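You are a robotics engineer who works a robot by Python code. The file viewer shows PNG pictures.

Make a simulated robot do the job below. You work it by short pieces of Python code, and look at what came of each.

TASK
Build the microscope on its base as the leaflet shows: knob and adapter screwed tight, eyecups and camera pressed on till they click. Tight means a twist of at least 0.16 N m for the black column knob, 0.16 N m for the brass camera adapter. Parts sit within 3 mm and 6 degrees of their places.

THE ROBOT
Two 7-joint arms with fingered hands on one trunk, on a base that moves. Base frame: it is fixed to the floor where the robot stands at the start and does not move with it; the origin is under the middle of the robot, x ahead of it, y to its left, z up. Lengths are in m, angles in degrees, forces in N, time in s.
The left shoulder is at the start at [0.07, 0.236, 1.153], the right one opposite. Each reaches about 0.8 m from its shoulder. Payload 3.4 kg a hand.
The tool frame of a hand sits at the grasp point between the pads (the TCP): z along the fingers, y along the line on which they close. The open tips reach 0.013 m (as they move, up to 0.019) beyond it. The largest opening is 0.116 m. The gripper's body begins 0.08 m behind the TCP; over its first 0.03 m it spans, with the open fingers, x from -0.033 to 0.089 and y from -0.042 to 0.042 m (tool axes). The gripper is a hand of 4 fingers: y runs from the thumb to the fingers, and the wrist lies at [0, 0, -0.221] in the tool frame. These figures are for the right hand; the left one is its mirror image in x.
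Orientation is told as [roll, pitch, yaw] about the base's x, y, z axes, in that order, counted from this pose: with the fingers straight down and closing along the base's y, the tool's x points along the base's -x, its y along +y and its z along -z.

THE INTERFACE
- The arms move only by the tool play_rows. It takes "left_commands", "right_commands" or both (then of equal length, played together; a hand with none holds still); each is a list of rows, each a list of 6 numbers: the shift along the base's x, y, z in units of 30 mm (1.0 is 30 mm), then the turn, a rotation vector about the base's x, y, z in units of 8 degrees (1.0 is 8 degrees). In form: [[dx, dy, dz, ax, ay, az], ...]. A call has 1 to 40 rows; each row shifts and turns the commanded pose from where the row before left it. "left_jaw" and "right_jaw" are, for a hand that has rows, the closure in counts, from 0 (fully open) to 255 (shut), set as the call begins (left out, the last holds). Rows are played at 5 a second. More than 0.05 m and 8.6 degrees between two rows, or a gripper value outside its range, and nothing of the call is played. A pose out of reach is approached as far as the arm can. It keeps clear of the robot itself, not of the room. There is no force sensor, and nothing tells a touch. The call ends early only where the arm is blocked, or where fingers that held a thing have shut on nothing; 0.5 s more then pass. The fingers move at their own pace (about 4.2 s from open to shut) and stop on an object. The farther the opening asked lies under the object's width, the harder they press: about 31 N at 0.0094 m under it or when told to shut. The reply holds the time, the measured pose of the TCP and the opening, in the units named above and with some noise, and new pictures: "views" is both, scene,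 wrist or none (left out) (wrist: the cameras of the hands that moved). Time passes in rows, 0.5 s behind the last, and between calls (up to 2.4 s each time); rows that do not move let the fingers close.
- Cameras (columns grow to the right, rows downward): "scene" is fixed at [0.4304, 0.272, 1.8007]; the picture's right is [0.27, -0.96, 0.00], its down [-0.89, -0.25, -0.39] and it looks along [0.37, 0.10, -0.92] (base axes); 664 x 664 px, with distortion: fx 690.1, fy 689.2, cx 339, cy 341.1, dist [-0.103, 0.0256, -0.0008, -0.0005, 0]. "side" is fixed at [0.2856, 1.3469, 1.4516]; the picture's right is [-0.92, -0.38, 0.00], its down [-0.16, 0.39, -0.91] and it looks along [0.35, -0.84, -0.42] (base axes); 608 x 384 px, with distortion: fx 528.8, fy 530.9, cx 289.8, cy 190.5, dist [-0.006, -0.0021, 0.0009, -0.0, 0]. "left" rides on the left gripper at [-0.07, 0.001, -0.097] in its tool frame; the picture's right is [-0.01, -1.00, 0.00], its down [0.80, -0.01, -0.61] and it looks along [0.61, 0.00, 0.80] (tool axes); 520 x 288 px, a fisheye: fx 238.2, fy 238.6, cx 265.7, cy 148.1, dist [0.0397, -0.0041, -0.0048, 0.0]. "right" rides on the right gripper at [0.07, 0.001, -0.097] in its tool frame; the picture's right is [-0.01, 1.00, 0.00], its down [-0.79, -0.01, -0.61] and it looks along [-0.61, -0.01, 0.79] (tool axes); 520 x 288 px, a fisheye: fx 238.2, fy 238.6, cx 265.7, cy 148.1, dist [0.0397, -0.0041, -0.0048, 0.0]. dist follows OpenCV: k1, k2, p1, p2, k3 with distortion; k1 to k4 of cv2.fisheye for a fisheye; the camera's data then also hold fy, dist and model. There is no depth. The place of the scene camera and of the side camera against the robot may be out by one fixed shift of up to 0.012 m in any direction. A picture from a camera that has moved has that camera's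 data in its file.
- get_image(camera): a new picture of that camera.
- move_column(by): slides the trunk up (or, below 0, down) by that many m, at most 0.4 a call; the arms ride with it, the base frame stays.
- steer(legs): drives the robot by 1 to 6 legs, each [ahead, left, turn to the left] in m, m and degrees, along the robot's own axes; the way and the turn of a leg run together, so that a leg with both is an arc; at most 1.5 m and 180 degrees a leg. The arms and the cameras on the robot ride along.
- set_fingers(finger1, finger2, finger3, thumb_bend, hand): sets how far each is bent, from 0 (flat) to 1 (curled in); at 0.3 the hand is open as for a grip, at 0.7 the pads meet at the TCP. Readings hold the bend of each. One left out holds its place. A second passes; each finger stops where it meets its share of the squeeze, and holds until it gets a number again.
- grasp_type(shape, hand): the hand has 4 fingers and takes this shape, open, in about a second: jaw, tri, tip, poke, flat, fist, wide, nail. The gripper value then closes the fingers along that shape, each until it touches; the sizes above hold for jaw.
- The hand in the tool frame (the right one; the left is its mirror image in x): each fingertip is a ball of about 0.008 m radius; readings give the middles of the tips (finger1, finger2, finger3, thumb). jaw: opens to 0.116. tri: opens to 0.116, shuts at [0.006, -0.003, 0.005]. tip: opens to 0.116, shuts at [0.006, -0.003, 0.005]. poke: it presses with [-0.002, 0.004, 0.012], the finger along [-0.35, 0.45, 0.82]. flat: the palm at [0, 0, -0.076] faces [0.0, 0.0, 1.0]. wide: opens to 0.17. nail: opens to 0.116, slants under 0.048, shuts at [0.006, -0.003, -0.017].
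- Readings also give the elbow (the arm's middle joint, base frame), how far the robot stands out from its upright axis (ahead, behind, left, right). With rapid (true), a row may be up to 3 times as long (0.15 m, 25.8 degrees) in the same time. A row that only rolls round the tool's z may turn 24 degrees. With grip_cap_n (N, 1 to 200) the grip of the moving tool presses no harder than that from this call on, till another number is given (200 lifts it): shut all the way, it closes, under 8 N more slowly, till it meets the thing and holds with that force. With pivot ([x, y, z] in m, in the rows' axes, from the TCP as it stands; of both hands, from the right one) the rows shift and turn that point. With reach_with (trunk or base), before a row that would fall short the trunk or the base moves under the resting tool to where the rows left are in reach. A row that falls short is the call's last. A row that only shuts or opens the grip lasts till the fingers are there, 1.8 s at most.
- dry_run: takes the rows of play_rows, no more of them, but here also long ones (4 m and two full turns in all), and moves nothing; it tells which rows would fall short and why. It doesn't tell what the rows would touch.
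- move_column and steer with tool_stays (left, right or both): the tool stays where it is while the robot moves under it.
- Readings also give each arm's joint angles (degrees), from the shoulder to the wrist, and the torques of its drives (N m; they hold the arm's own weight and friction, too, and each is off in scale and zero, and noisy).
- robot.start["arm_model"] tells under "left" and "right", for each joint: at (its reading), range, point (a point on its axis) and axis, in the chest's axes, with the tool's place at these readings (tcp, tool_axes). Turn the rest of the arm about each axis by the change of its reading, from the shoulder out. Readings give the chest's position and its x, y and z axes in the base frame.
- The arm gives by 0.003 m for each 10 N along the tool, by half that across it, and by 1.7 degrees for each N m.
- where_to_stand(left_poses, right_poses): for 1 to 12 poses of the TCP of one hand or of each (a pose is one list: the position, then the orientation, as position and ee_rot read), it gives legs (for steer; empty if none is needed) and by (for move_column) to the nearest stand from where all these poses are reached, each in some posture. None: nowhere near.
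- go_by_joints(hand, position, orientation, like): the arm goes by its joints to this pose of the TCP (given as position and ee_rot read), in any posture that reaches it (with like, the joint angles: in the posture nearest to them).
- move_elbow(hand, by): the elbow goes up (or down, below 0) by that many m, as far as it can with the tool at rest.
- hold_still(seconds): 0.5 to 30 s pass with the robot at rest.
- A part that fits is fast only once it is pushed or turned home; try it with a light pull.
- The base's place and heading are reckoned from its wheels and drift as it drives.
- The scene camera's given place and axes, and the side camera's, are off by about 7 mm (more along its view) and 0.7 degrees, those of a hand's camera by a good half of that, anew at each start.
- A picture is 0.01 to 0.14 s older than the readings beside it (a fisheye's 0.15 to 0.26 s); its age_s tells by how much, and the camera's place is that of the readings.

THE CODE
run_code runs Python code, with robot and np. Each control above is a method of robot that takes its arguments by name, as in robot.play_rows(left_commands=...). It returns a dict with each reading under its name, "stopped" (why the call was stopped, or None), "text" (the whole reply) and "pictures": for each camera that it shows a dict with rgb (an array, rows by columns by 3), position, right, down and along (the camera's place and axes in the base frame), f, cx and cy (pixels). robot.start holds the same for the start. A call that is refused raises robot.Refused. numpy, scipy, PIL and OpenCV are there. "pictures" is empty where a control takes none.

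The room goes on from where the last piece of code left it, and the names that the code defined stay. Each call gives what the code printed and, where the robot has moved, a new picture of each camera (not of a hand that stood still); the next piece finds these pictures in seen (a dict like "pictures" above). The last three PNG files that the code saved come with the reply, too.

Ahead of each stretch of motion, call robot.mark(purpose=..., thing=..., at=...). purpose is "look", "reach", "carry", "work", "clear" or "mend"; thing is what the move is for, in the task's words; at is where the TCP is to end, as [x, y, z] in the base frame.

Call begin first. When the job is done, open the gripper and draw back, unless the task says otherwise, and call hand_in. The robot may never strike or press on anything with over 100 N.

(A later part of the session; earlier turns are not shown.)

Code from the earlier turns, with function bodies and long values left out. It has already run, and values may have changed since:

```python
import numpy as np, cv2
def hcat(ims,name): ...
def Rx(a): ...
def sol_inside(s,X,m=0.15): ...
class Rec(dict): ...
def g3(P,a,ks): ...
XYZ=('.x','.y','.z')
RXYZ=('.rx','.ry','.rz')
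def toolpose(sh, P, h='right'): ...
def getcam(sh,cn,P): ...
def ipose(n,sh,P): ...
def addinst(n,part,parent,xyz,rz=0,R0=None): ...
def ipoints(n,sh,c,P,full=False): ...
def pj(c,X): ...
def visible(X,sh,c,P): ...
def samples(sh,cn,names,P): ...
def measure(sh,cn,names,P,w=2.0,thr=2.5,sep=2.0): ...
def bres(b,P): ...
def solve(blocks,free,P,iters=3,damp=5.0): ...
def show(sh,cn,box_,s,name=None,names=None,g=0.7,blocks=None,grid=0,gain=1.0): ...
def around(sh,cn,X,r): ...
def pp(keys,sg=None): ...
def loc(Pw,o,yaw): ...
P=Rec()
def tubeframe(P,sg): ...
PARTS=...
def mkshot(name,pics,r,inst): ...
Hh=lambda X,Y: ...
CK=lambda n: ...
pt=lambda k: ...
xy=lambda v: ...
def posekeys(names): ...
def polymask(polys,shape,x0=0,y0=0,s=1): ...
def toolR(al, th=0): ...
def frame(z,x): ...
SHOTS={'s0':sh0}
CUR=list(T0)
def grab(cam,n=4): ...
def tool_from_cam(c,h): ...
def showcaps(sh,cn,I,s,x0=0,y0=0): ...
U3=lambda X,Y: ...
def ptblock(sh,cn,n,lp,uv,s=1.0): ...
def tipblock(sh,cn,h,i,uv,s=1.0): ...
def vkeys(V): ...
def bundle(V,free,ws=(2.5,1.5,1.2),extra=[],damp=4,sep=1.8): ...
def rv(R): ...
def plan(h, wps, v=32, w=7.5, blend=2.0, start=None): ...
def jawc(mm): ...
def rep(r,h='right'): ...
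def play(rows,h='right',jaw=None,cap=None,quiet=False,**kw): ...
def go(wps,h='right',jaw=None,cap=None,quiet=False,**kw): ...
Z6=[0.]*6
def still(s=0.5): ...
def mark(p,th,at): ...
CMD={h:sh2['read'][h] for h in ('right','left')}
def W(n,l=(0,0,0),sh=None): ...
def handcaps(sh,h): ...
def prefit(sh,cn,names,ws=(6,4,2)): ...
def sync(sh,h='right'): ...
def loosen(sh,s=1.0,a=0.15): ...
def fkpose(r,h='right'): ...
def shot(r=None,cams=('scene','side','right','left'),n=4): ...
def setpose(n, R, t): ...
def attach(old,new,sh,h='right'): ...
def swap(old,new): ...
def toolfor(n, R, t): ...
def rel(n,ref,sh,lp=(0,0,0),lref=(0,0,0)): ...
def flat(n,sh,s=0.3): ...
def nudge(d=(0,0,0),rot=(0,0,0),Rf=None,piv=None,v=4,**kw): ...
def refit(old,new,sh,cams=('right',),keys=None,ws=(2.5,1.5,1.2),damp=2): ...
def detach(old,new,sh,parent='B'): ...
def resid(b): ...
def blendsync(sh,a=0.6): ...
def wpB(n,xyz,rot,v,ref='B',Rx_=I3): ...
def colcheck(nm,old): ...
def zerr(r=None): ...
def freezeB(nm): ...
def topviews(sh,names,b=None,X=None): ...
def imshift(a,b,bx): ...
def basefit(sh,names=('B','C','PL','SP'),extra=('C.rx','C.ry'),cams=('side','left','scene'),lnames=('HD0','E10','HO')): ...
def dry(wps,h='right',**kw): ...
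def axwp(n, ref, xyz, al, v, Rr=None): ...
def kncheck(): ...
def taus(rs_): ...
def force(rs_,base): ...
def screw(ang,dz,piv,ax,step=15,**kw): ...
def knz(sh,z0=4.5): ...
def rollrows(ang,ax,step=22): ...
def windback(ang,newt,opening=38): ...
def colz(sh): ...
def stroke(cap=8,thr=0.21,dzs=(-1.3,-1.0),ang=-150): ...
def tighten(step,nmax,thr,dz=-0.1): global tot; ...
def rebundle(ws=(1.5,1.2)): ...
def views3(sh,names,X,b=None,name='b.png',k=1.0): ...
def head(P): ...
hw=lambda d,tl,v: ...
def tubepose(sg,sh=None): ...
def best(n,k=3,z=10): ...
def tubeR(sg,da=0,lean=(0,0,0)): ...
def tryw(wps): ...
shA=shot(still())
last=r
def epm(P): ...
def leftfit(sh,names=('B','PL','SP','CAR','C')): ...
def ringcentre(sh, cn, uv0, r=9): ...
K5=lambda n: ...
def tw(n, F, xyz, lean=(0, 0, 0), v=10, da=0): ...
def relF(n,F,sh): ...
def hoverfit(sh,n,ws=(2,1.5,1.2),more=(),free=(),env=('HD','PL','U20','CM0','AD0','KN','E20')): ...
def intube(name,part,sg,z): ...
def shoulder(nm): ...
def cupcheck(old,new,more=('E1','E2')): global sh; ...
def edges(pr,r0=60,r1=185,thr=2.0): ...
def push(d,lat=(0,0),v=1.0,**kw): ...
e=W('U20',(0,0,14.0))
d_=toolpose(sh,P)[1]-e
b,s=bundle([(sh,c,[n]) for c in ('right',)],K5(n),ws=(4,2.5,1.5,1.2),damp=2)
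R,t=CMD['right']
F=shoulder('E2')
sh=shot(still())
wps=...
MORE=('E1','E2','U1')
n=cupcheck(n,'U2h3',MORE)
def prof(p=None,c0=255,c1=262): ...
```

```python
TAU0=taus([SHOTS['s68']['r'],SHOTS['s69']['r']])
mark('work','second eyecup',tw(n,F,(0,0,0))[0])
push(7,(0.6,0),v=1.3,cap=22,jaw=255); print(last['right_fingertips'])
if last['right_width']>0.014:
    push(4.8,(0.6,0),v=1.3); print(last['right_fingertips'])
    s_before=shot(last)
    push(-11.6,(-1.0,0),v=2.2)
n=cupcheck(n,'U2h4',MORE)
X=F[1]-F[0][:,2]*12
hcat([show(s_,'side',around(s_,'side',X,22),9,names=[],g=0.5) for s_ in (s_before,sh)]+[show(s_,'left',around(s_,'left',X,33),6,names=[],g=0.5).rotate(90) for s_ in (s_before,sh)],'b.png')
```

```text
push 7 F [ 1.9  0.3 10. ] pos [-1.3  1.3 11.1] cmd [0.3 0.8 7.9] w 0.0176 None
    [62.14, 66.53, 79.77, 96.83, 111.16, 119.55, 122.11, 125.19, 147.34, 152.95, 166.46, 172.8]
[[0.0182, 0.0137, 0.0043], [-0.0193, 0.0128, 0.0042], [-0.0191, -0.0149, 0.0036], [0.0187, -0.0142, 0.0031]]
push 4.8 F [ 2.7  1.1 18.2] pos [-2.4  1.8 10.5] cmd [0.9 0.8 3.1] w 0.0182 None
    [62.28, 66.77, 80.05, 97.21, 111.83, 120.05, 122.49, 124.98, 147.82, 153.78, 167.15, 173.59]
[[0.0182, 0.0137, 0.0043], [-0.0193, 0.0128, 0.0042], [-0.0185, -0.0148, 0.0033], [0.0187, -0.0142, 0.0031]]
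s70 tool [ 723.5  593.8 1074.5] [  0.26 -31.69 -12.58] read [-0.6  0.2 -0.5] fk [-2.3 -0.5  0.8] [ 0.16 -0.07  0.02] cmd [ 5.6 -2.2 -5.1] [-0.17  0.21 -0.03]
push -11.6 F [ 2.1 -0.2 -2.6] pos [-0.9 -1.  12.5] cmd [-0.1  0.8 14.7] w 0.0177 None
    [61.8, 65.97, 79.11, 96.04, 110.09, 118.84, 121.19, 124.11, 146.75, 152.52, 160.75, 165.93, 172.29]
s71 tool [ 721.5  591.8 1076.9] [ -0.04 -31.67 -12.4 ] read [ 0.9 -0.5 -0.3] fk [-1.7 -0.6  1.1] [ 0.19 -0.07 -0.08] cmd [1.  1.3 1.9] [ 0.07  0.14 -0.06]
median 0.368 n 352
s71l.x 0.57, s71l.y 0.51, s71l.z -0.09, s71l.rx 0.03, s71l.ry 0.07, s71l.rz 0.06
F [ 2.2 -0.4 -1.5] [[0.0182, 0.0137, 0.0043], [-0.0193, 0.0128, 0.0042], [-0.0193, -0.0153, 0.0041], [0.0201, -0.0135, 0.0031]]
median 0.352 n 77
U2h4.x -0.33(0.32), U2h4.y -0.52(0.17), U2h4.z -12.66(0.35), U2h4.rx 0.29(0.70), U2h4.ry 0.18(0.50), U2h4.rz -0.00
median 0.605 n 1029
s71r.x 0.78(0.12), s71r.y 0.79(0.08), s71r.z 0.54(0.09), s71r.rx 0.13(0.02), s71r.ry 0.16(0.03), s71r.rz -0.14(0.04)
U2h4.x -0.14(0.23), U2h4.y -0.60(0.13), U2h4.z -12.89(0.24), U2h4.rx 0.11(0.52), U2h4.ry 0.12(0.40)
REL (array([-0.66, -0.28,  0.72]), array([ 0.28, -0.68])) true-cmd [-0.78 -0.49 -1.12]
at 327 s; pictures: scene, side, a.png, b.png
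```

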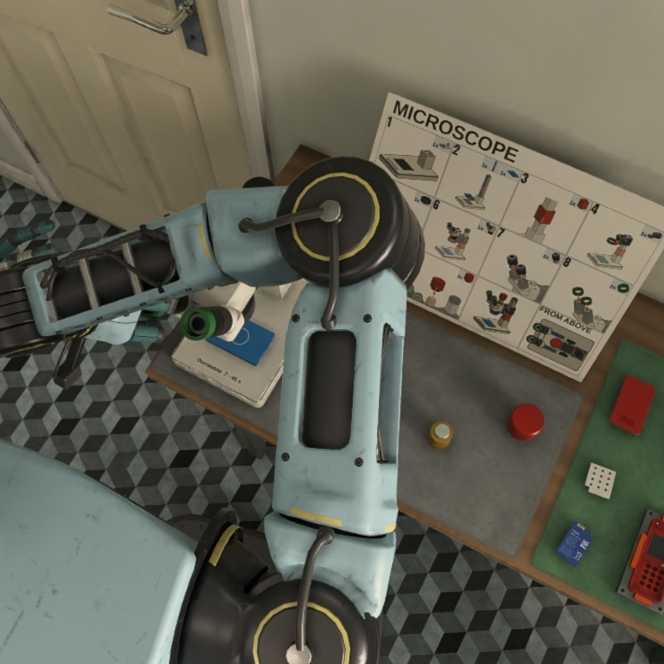

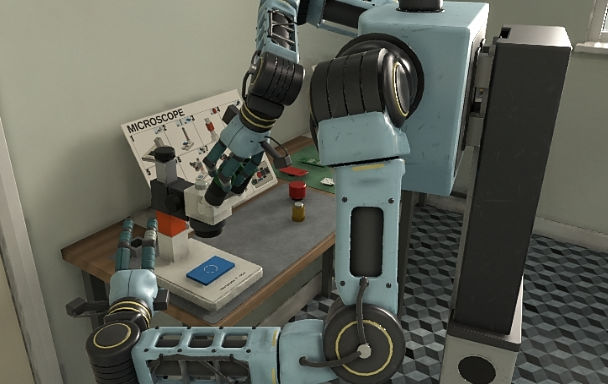

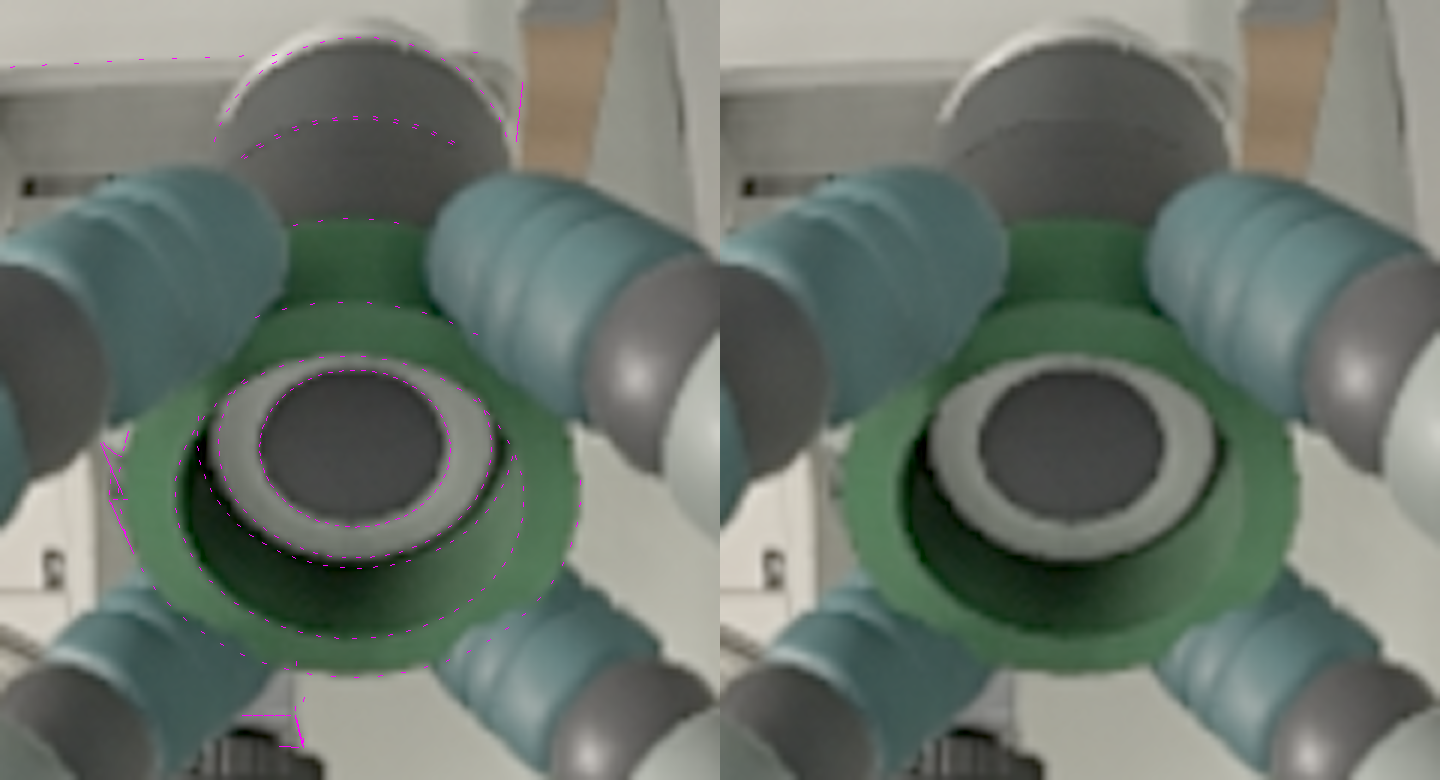

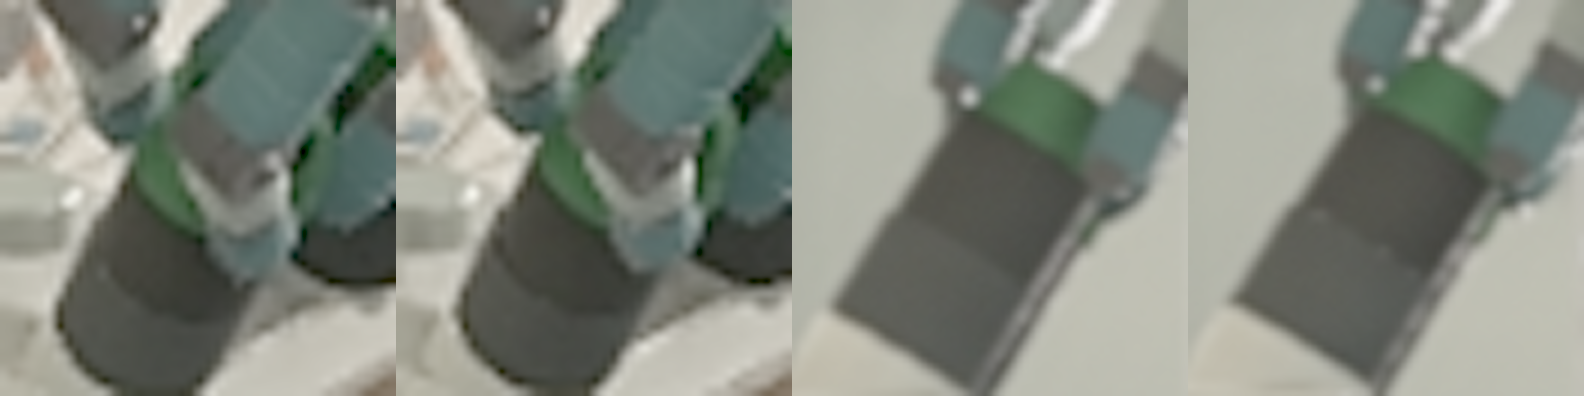

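```python
push(-1.5,(0.4,0),v=1.5)
n=cupcheck(n,'U2h5',MORE)
hcat([show(s_,'side',around(s_,'side',X,22),9,names=[],g=0.5) for s_ in (s_before,sh)]+[show(s_,'left',around(s_,'left',X,33),6,names=[],g=0.5).rotate(90) for s_ in (s_before,sh)],'b.png')
```

```text
push -1.5 F [ 1.  -0.3 -2.6] pos [-2.   0.6 15. ] cmd [ 0.3  0.8 16.2] w 0.0177 None
    [61.04, 65.61, 77.99, 79.87, 96.01, 109.99, 118.75, 121.12, 124.07, 128.28, 146.48, 152.31, 160.67, 165.46, 172.04]
s72 tool [ 721.3  592.4 1079. ] [ -0.01 -31.51 -12.53] read [-0.6  1.1 -0.8] fk [-1.6 -1.2  0.5] [ 0.1  -0.18  0.07] cmd [0.8 0.8 1.3] [ 0.02 -0.02  0.06]
median 0.372 n 361
s72l.x 0.43, s72l.y 0.51, s72l.z -0.16, s72l.rx 0.04, s72l.ry 0.06, s72l.rz 0.06
F [ 1.9  0.1 -0.7] [[0.0182, 0.0137, 0.0043], [-0.0193, 0.0128, 0.0042], [-0.0193, -0.0153, 0.0041], [0.0201, -0.0135, 0.0031]]
median 0.363 n 73
U2h5.x -0.36(0.33), U2h5.y -0.55(0.17), U2h5.z -12.72(0.36), U2h5.rx 0.20(0.68), U2h5.ry 0.92(0.52), U2h5.rz -0.00
median 0.531 n 1032
s72r.x 0.44(0.11), s72r.y 0.32(0.07), s72r.z -0.14(0.09), s72r.rx 0.05(0.02), s72r.ry 0.02(0.03), s72r.rz -0.01(0.04)
U2h5.x -0.34(0.23), U2h5.y -0.55(0.12), U2h5.z -12.73(0.24), U2h5.rx 0.19(0.52), U2h5.ry 0.85(0.41)
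REL (array([-0.69, -0.36,  2.4 ]), array([0.18, 0.06])) true-cmd [-0.99 -0.57 -1.1 ]
at 328 s; pictures: scene, side, a.png, b.png
```

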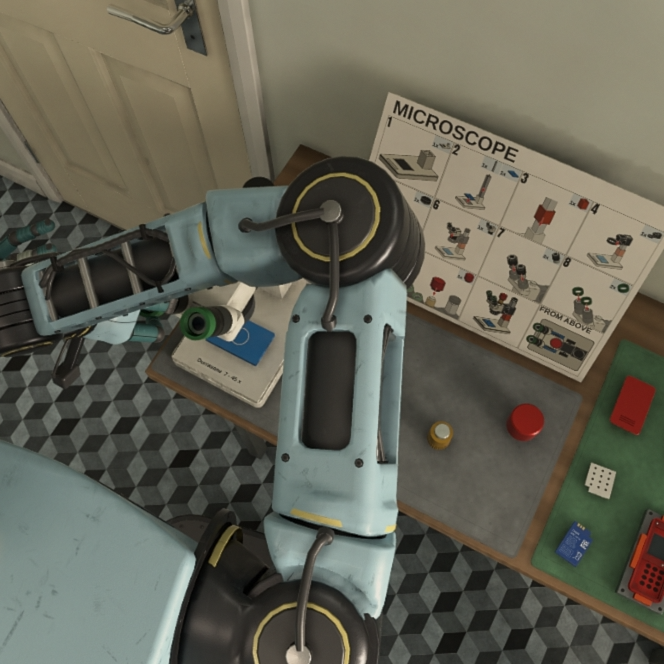

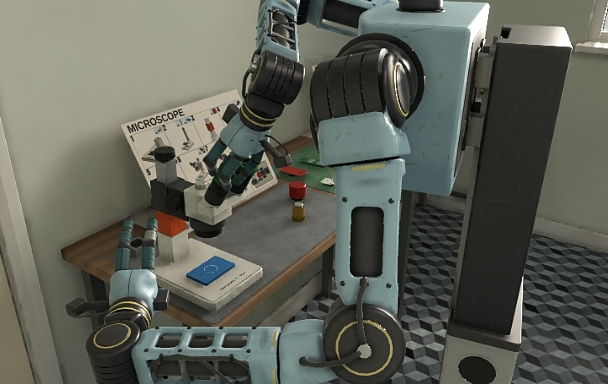

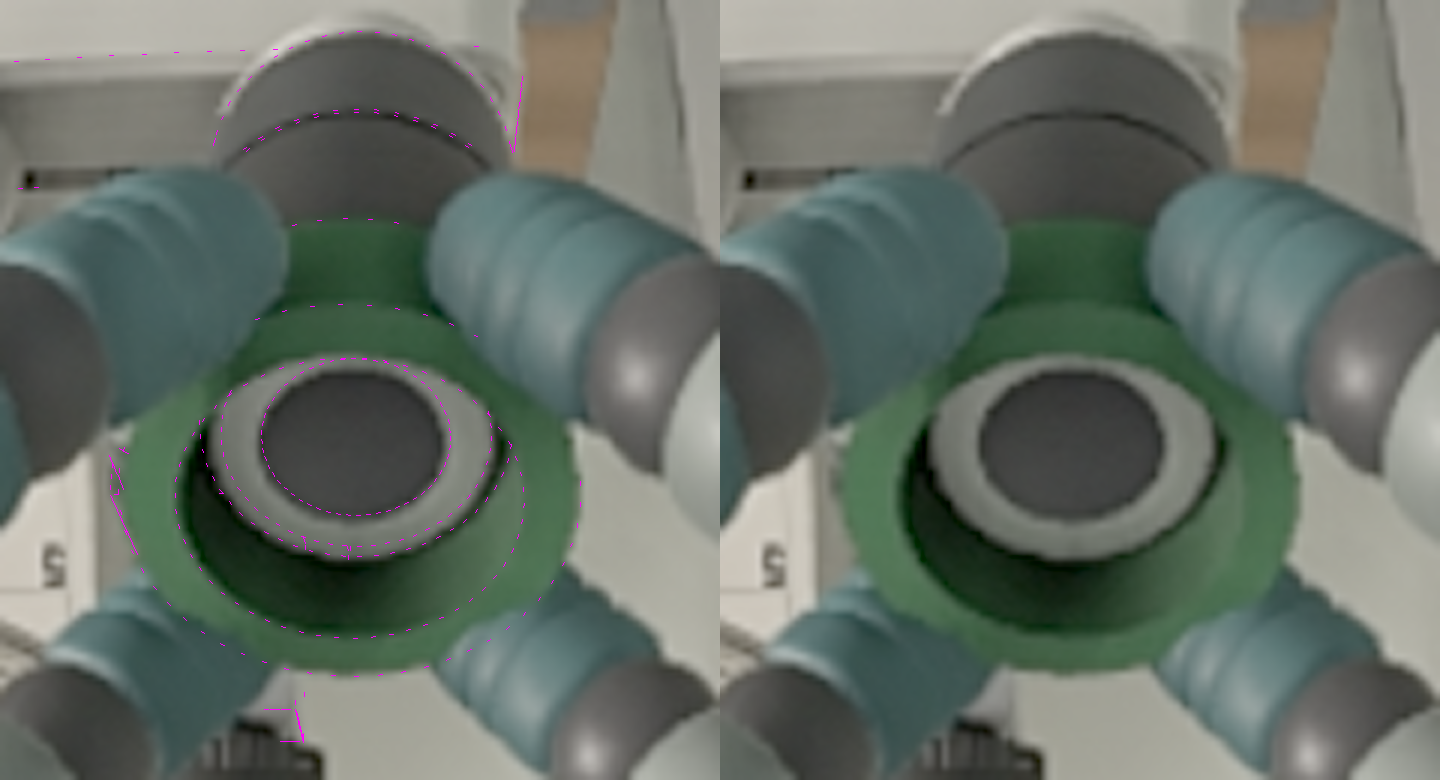

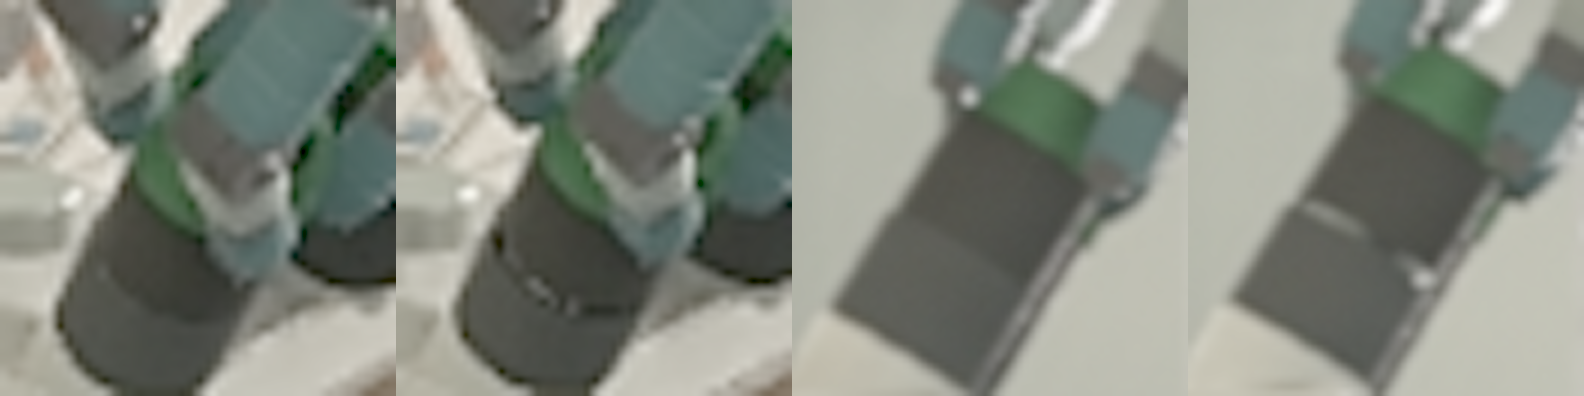

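```python
push(4.4,(-0.3,0),v=1.6)
addinst('U2','cup','E2',(0,0,47.0)); swap(n,'U2')
R,t=CMD['right']; a=F[0][:,2]; e=W('AD0',(0,0,32))
wps=[(t+a*10,R,10),(t+a*42,R,18),(np.array([703,530,1116]),toolR(166,25),30),(np.array([706,465,1108]),toolR(166,15),32),(np.array([722,380,1050]),toolR(167,2),34),(np.array([731,235,925]),toolR(167,0),34),(e+[5,1,45],toolR(167,0),18)]
dry(wps)
mark('clear','second eyecup',t+a*42)
play([Z6],jaw=jawc(31)); 
if last['right_width']>0.026:
    go(wps[:2],quiet=True); mark('reach','brass camera adapter',e)
    r=robot.grasp_type(shape='tri',hand='right'); print(r['right_fingertips'],r['right_bend'],r['right_width'],r['right_position'],CMD['right'][1]); TRI=[(r['right_width'],r['right_fingertips'])]
    go(wps[2:],jaw=jawc(46)); print(last['right_fingertips'],last['right_bend']); TRI.append((last['right_width'],last['right_fingertips']))
    sh=shot(still()); leftfit(sh)
    b,s=bundle([(sh,c,['HD','E1','E2','U1','U2']) for c in ('left','side','scene')],K5('U2')+['HD.rz'],ws=(2,1.5,1.2),damp=1.0); pp(K5('U2')+['HD.rz'],s)
    show(sh,'right',(0,0,520,288),2.5,'a.png',g=0.6); views3(sh,['HD','E1','E2','U1','U2'],F[1]-F[0][:,2]*6)
```

```text
push 4.4 F [ 1.5 -0.3  3.5] pos [-1.6  0.4 11.4] cmd [ 0.   0.8 11.8] w 0.0177 None
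    [61.21, 65.73, 78.16, 96.09, 110.56, 118.89, 121.21, 124.15, 146.67, 152.5, 160.74, 165.9, 172.22]
21 rows ok
t 330.6 stop None pos [ 723.3  593.3 1073.8] err [-0.7  0.6 -2.6] [-0.    0.02  0.08] w 0.0337 q [105.9, -2.8, -103.8, 114.2, 74.0, -90.1, 40.1] tau [9.55, 1.25, 6.24, -1.61, -0.3, -0.36, 0.04]
[[0.0198, 0.065, 0.005], [-0.0191, 0.0655, 0.0056], [-0.0196, -0.0647, 0.0056], [0.0185, -0.0652, 0.0049]] [0.31, 0.31, 0.31, 0.31] 0.1152 [0.7036, 0.598, 1.1091] [ 703.1304  597.7109 1112.4521]
t 337.1 stop None pos [735.4 212.5 877. ] err [-0.1 -2.9 -2. ] [ 0.05 -0.22  0.3 ] w 0.0459 q [82.9, 72.0, -119.1, 113.1, 71.7, -58.3, -30.5] tau [7.27, -0.4, 5.66, 0.24, 0.0, -0.1, 0.06]
[[0.0191, 0.0305, 0.0054], [-0.0196, 0.0315, 0.0042], [-0.0193, -0.0301, 0.0042], [0.0177, -0.0305, 0.0042]] [0.54, 0.54, 0.55, 0.54]
s73 tool [735.1 213.4 878.1] [  0.06  -0.26 -12.72] read [-0.1 -0.5 -0.6] fk [-2.7 -0.9 -0.5] [ 0.17 -0.13 -0.08] cmd [0.4 2.  0.9] [-0.    0.26 -0.28]
median 0.332 n 348
s73l.x 0.32, s73l.y -0.14, s73l.z -0.12, s73l.rx 0.02, s73l.ry 0.02, s73l.rz 0.01
median 0.594 n 735
U2.x -0.06(0.19), U2.y 0.33(0.21), U2.z 47.26(0.20), U2.rx 1.24(0.69), U2.ry -0.07(0.71), HD.rz 0.51(0.05)
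at 338 s; pictures: scene, right, side, a.png, b.png
```

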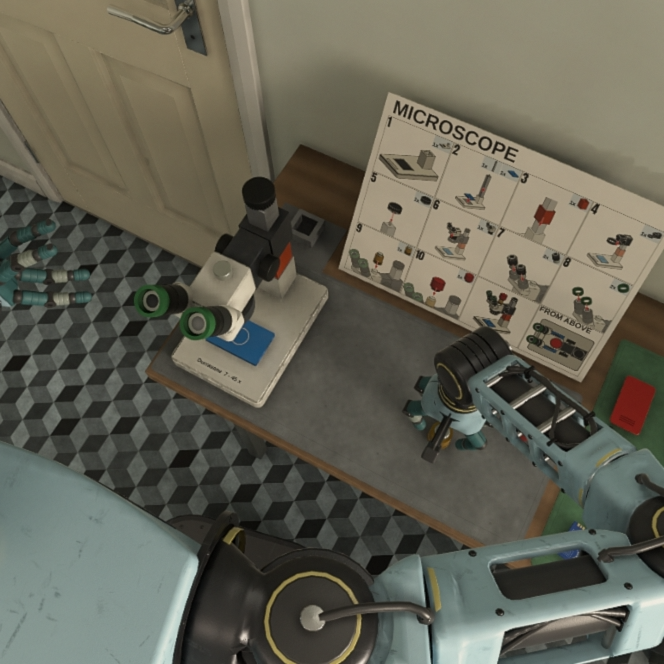

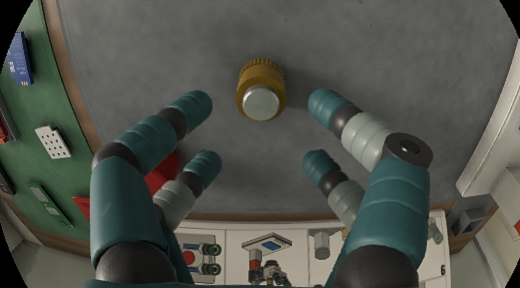

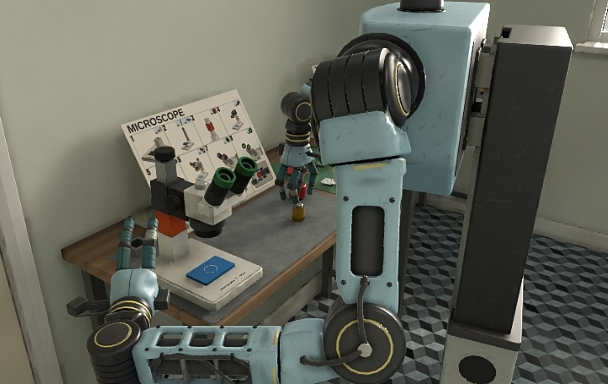

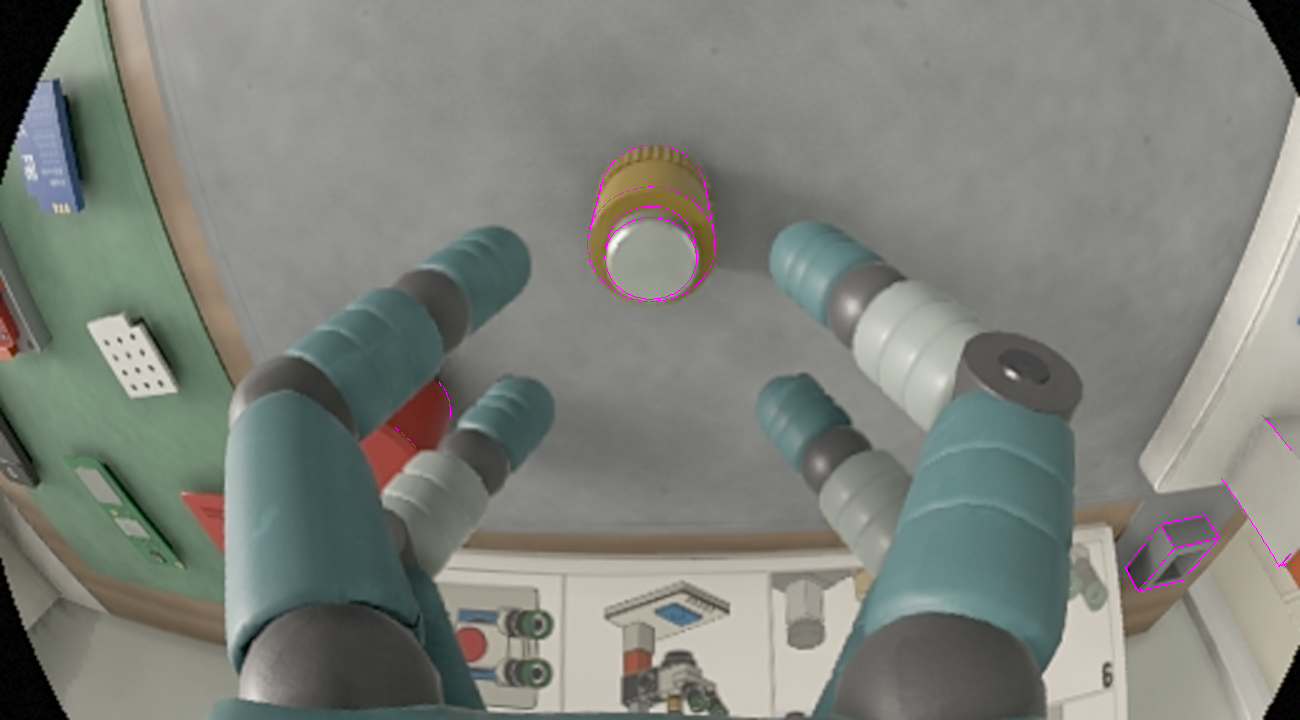

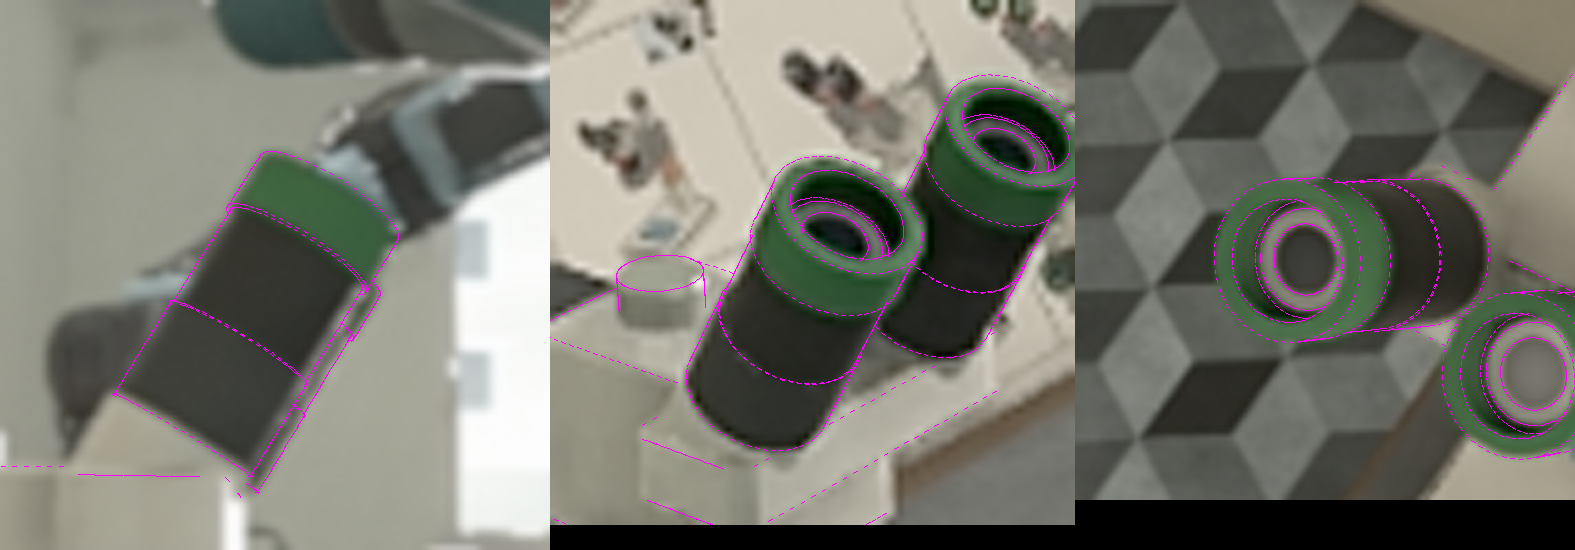

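```python
for k in ('.x','.y','.rx','.ry'): P['U2'+k]=0
b,s=bundle([(sh,'right',['AD0','CM0','B','PL','SP','HO']),(SHOTS['s52'],'right',['AD0']),(SHOTS['s53'],'right',['AD0']),(sh,'side',['AD0'])],CK(sh['name']+'r')+posekeys(['AD0'])+['ad.r','ad.h','ad.r2','ad.h2'],ws=(3,2,1.2),damp=1); pp(CK(sh['name']+'r')+posekeys(['AD0'])+['ad.r','ad.h','ad.r2','ad.h2'],s)
blendsync(sh,0.6); e=W('AD0',(0,0,34))
go([(e+[0,0,20],toolR(167,0),10),(e,toolR(167,0),7)],jaw=jawc(28))
sh=shot(last); prefit(sh,'right',['AD0','CM0','B','HO'],ws=(3,2,1.5)); d_=toolpose(sh,P)[1]-e; print(d_,last['right_fingertips'])
show(sh,'right',(130,40,400,230),4,'a.png',g=0.6)
```

```text
median 0.393 n 466
s73r.x -0.54(0.20), s73r.y -0.06(0.12), s73r.z -1.00(0.29), s73r.rx -0.02(0.07), s73r.ry -0.06(0.08), s73r.rz -0.02(0.04), AD0.x 730.27(0.26), AD0.y 214.50(0.10), ad.r 16.05(0.06), ad.h 36.61(0.26), ad.r2 10.94(0.05), ad.h2 43.59(0.24)
t 340.2 stop None pos [730.8 216.6 835.3] err [ 0.5  2.1 -0.7] [-0.01  0.41 -0.1 ] w 0.0287 q [77.2, 67.2, -120.0, 107.5, 69.4, -52.8, -28.3] tau [7.42, 0.1, 5.44, 0.12, 0.08, -0.14, 0.06]
s74 tool [730.4 215.5 835.6] [ -0.18   0.32 -13.1 ] read [ 0.4  1.1 -0.3] fk [-1.9 -1.6 -0.2] [ 0.13 -0.13 -0.08] cmd [-0.1 -1.   0.4] [ 0.1  -0.35  0.1 ]
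median 0.437 n 246
s74r.x -0.44, s74r.y -1.56, s74r.z -0.27, s74r.rx -0.03, s74r.ry -0.06, s74r.rz -0.08
[-0.3337 -0.5843 -0.6586] [[0.0196, 0.0223, 0.0051], [-0.0188, 0.0223, 0.0049], [-0.0183, -0.022, 0.0049], [0.0187, -0.0222, 0.0054]]
at 340 s; pictures: scene, right, side, a.png
```

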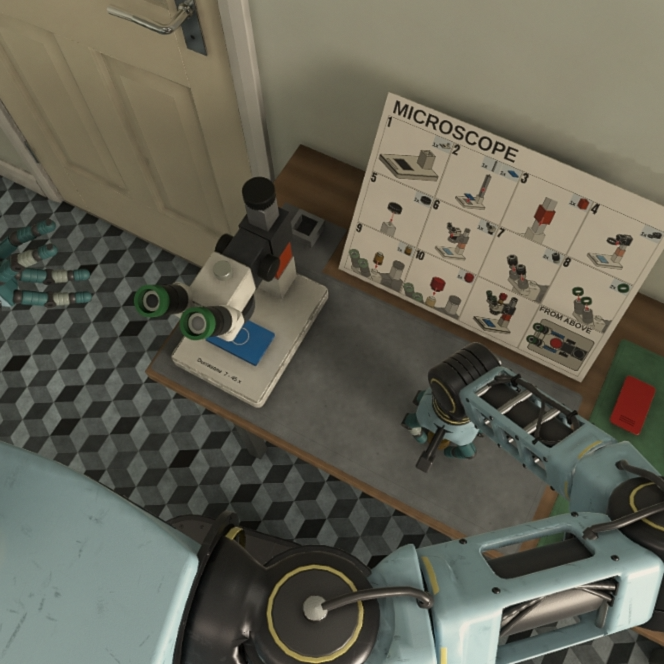

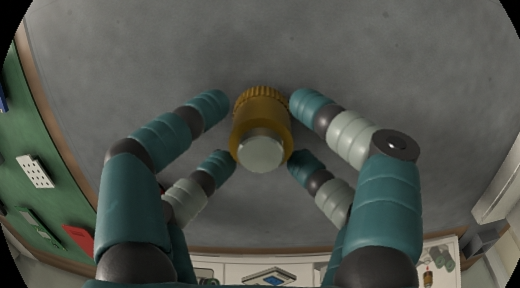

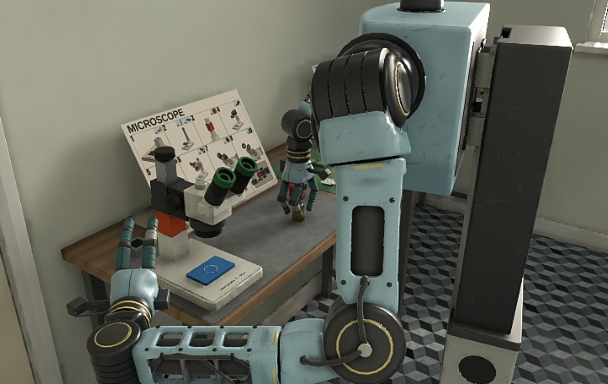

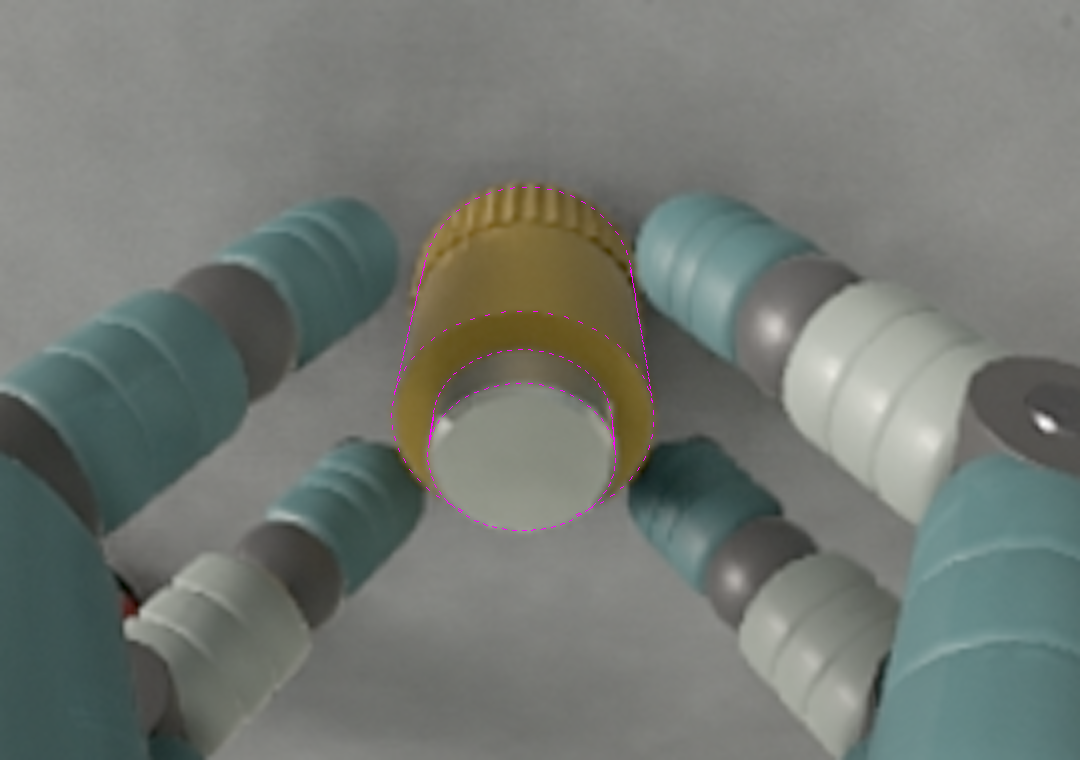

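```python
P['ad.rk']=16.6; P['ad.hk']=12.0
def c_(z0,z1,r,hole,e): return dict(k='c',c=np.array([0,0,z0],float),r=r,h=z1-z0,hole=hole,R=np.eye(3),e=e,cut=1.0)
PARTS['ad']=lambda P:[c_(0,P['ad.hk'],P['ad.rk'],0,'bv'),c_(P['ad.hk'],P['ad.h'],P['ad.r'],0,'tv'),c_(P['ad.h'],P['ad.h2'],P['ad.r2'],0,'tbv')]
ks=['ad.r','ad.h','ad.r2','ad.h2','ad.rk']
b,s=bundle([(sh,'right',['AD0','CM0','B','HO']),(SHOTS['s73'],'right',['AD0','CM0','B','PL','SP','HO']),(SHOTS['s52'],'right',['AD0']),(SHOTS['s53'],'right',['AD0']),(SHOTS['s73'],'side',['AD0']),(shA,'right',['AD0']),(SHOTS['s48'],'right',['AD0'])],CK(sh['name']+'r')+CK('s73r')+posekeys(['AD0'])+ks,ws=(1.5,1.2),damp=1); pp(ks,s)
sPre=sh
play([Z6],jaw=255,cap=8)
sh=shot(still()); print(last['right_fingertips'],last['right_width'],last['right_bend'])
attach('AD0','ADh',sPre); swap('AD0','ADh'); sh['inst']=list(CUR); n='ADh'; pp(CK(n))
b,s=bundle([(sh,c,[n]) for c in ('right',)],K5(n),ws=(4,2.5,1.5,1.2),damp=2); pp(CK(n),s)
show(sh,'right',(130,40,400,230),4,'a.png',g=0.6)
```

```text
median 0.371 n 872
ad.r 16.05(0.04), ad.h 36.42(0.10), ad.r2 10.97(0.04), ad.h2 43.45(0.09), ad.rk 17.02(0.10)
t 341.6 stop None pos [730.6 217.1 835.6] err [ 0.3  2.6 -0.4] [-0.01  0.41 -0.1 ] w 0.0068 q [77.2, 67.2, -120.0, 107.7, 69.3, -52.8, -28.2] tau [7.82, 0.11, 5.53, 0.3, 0.06, -0.08, 0.08]
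s75 tool [730.1 216.  835.8] [ -0.17   0.32 -13.1 ] read [ 0.4  1.1 -0.3] fk [-1.9 -1.8 -0.1] [ 0.13 -0.21 -0.  ] cmd [ 0.2 -1.5  0.2] [ 0.1  -0.35  0.1 ]
[[0.0185, 0.0097, 0.0041], [-0.019, 0.0112, 0.0038], [-0.0194, -0.0112, 0.0047], [0.0193, -0.0117, 0.0036]] 0.0073 [0.69, 0.68, 0.67, 0.67]
ADh.x 0.66, ADh.y 0.54, ADh.z -33.59, ADh.rx 0.00, ADh.ry -0.00, ADh.rz -0.00
median 0.361 n 87
ADh.x 0.11(0.25), ADh.y -0.21(0.32), ADh.z -33.17(0.28), ADh.rx 0.40(0.45), ADh.ry 0.70(0.25), ADh.rz -0.00
at 342 s; pictures: scene, right, side, a.png
```

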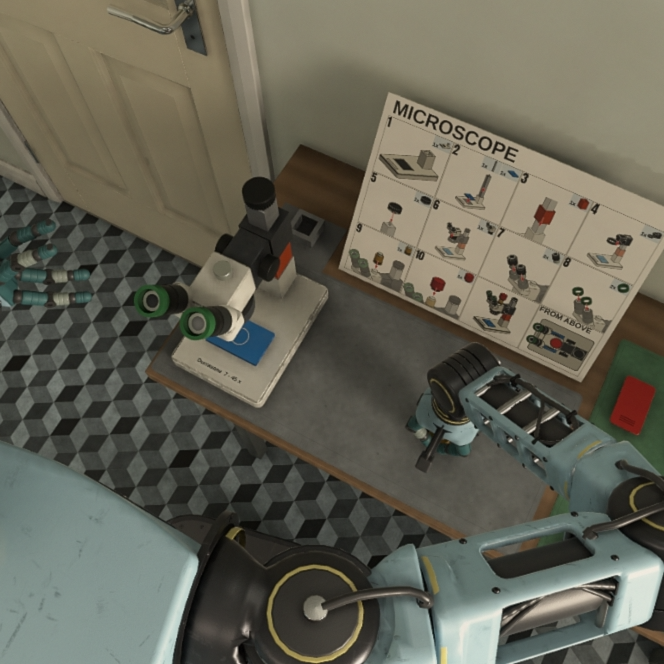

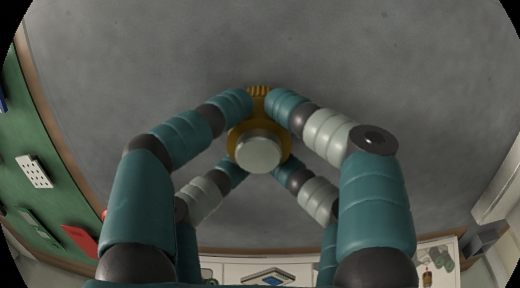

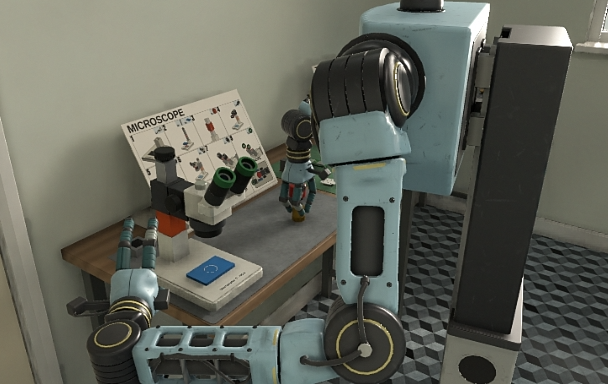

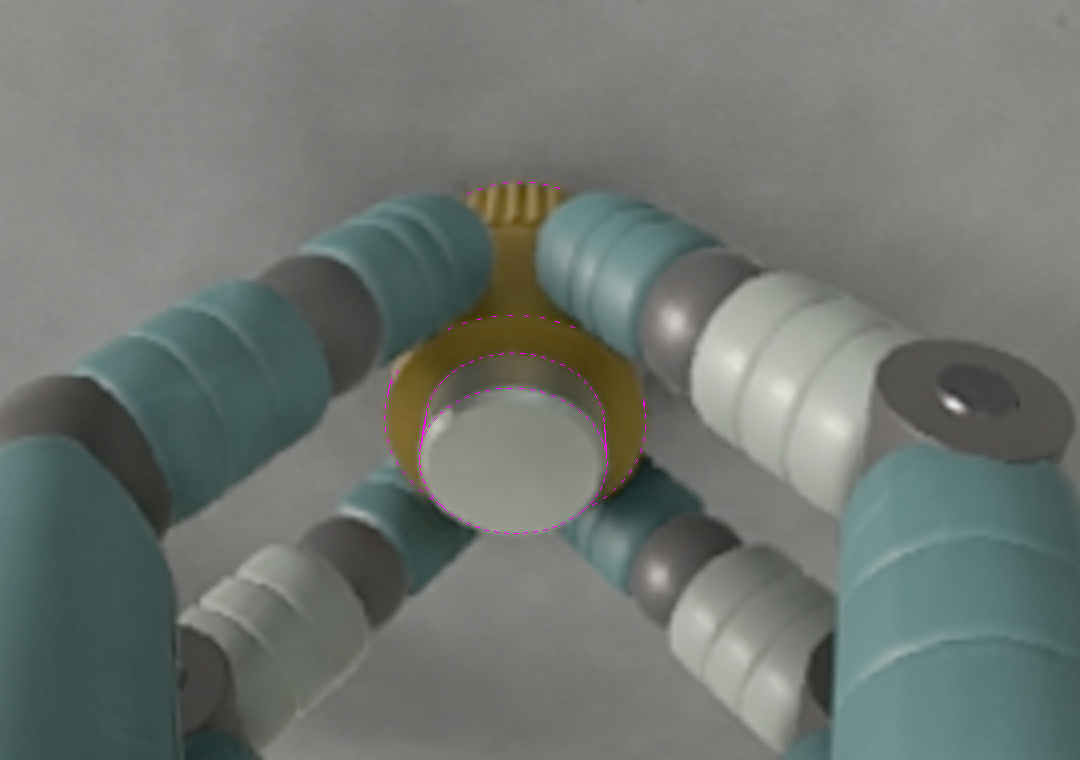

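```python
def studF():
    R_,t_=ipose('HD',None,P); return R_,t_+R_@np.array([P['hd.sx'],0,P['hd.h1']])
F=studF(); print(F[1],rv(F[0]),W('KN',(0,0,P['kn.h'])))
R,t=CMD['right']; DA=145
wps=[(t+[0,0,14],R,10),(t+[3,5,62],toolR(175,0),24),(np.array([785,380,1070]),toolR(265,0),34),tw(n,F,(0,-70,42),(0,0,0),26,da=DA-8),tw(n,F,(0,-10,32),(0,2,0),16,da=DA),tw(n,F,(0.5,0,19),(0,3,0),7,da=DA)]
dry(wps); mark('carry','brass camera adapter',tw(n,F,(0,0,5),da=DA)[0])
go(wps)
sh=shot(still()); TAU0=taus([last]); leftfit(sh)
refit(n,'ADh2',sh,cams=('right',),keys=XYZ+RXYZ[:2],ws=(3,2,1.2)); n='ADh2'
MORE=('E1','E2','U1','U2')
b=hoverfit(sh,n,more=MORE,env=('HD','PL','KN','CAR','CM0'),ws=(3,2,1.2)); print(relF(n,F,sh),last['right_fingertips'])
show(sh,'right',(0,0,520,288),2.5,'a.png',g=0.6); views3(sh,['HD',n]+list(MORE),F[1]+F[0][:,2]*20)
```

```text
[ 810.0376  539.257  1015.7659] [ -0.4862  -0.7592 -12.4679] [ 905.872   517.4395 1074.0078]
29 rows ok
t 349.5 stop None pos [ 812.7  539.3 1068. ] err [0.9 0.7 0.1] [-0.06 -0.28  0.01] w 0.007 q [97.0, 15.3, -98.5, 89.5, 98.8, -83.4, -149.5] tau [13.42, -0.54, 7.18, -1.01, 0.06, -0.12, 0.13]
s76 tool [ 812.2  538.8 1068.9] [  1.06  -1.83 132.46] read [ 0.2  0.8 -0.8] fk [-2.6 -1.9  1. ] [ 0.   -0.18  0.07] cmd [-0.4 -0.2 -1. ] [0.08 0.22 0.03]
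median 0.356 n 357
s76l.x 0.40, s76l.y 0.50, s76l.z -0.15, s76l.rx 0.04, s76l.ry 0.05, s76l.rz 0.04
median 0.378 n 83
ADh2.x 0.19(0.24), ADh2.y 0.06(0.32), ADh2.z -32.95(0.30), ADh2.rx 0.77(0.45), ADh2.ry 0.63(0.25), ADh2.rz -0.00
median 0.6 n 1097
s76r.x 0.94(0.10), s76r.y 0.49(0.08), s76r.z 0.21(0.12), s76r.rx -0.01(0.06), s76r.ry 0.15(0.07), s76r.rz 0.10(0.05)
ADh2.x 0.17(0.21), ADh2.y -0.01(0.27), ADh2.z -33.11(0.18), ADh2.rx 0.70(0.38), ADh2.ry 0.79(0.26)
(array([ 1.65,  0.76, 20.27]), array([-0.4 ,  2.94])) [[0.0192, 0.0091, 0.0035], [-0.0194, 0.0101, 0.0038], [-0.019, -0.0113, 0.0042], [0.0193, -0.0117, 0.0036]]
at 350 s; pictures: scene, right, side, a.png, b.png
```

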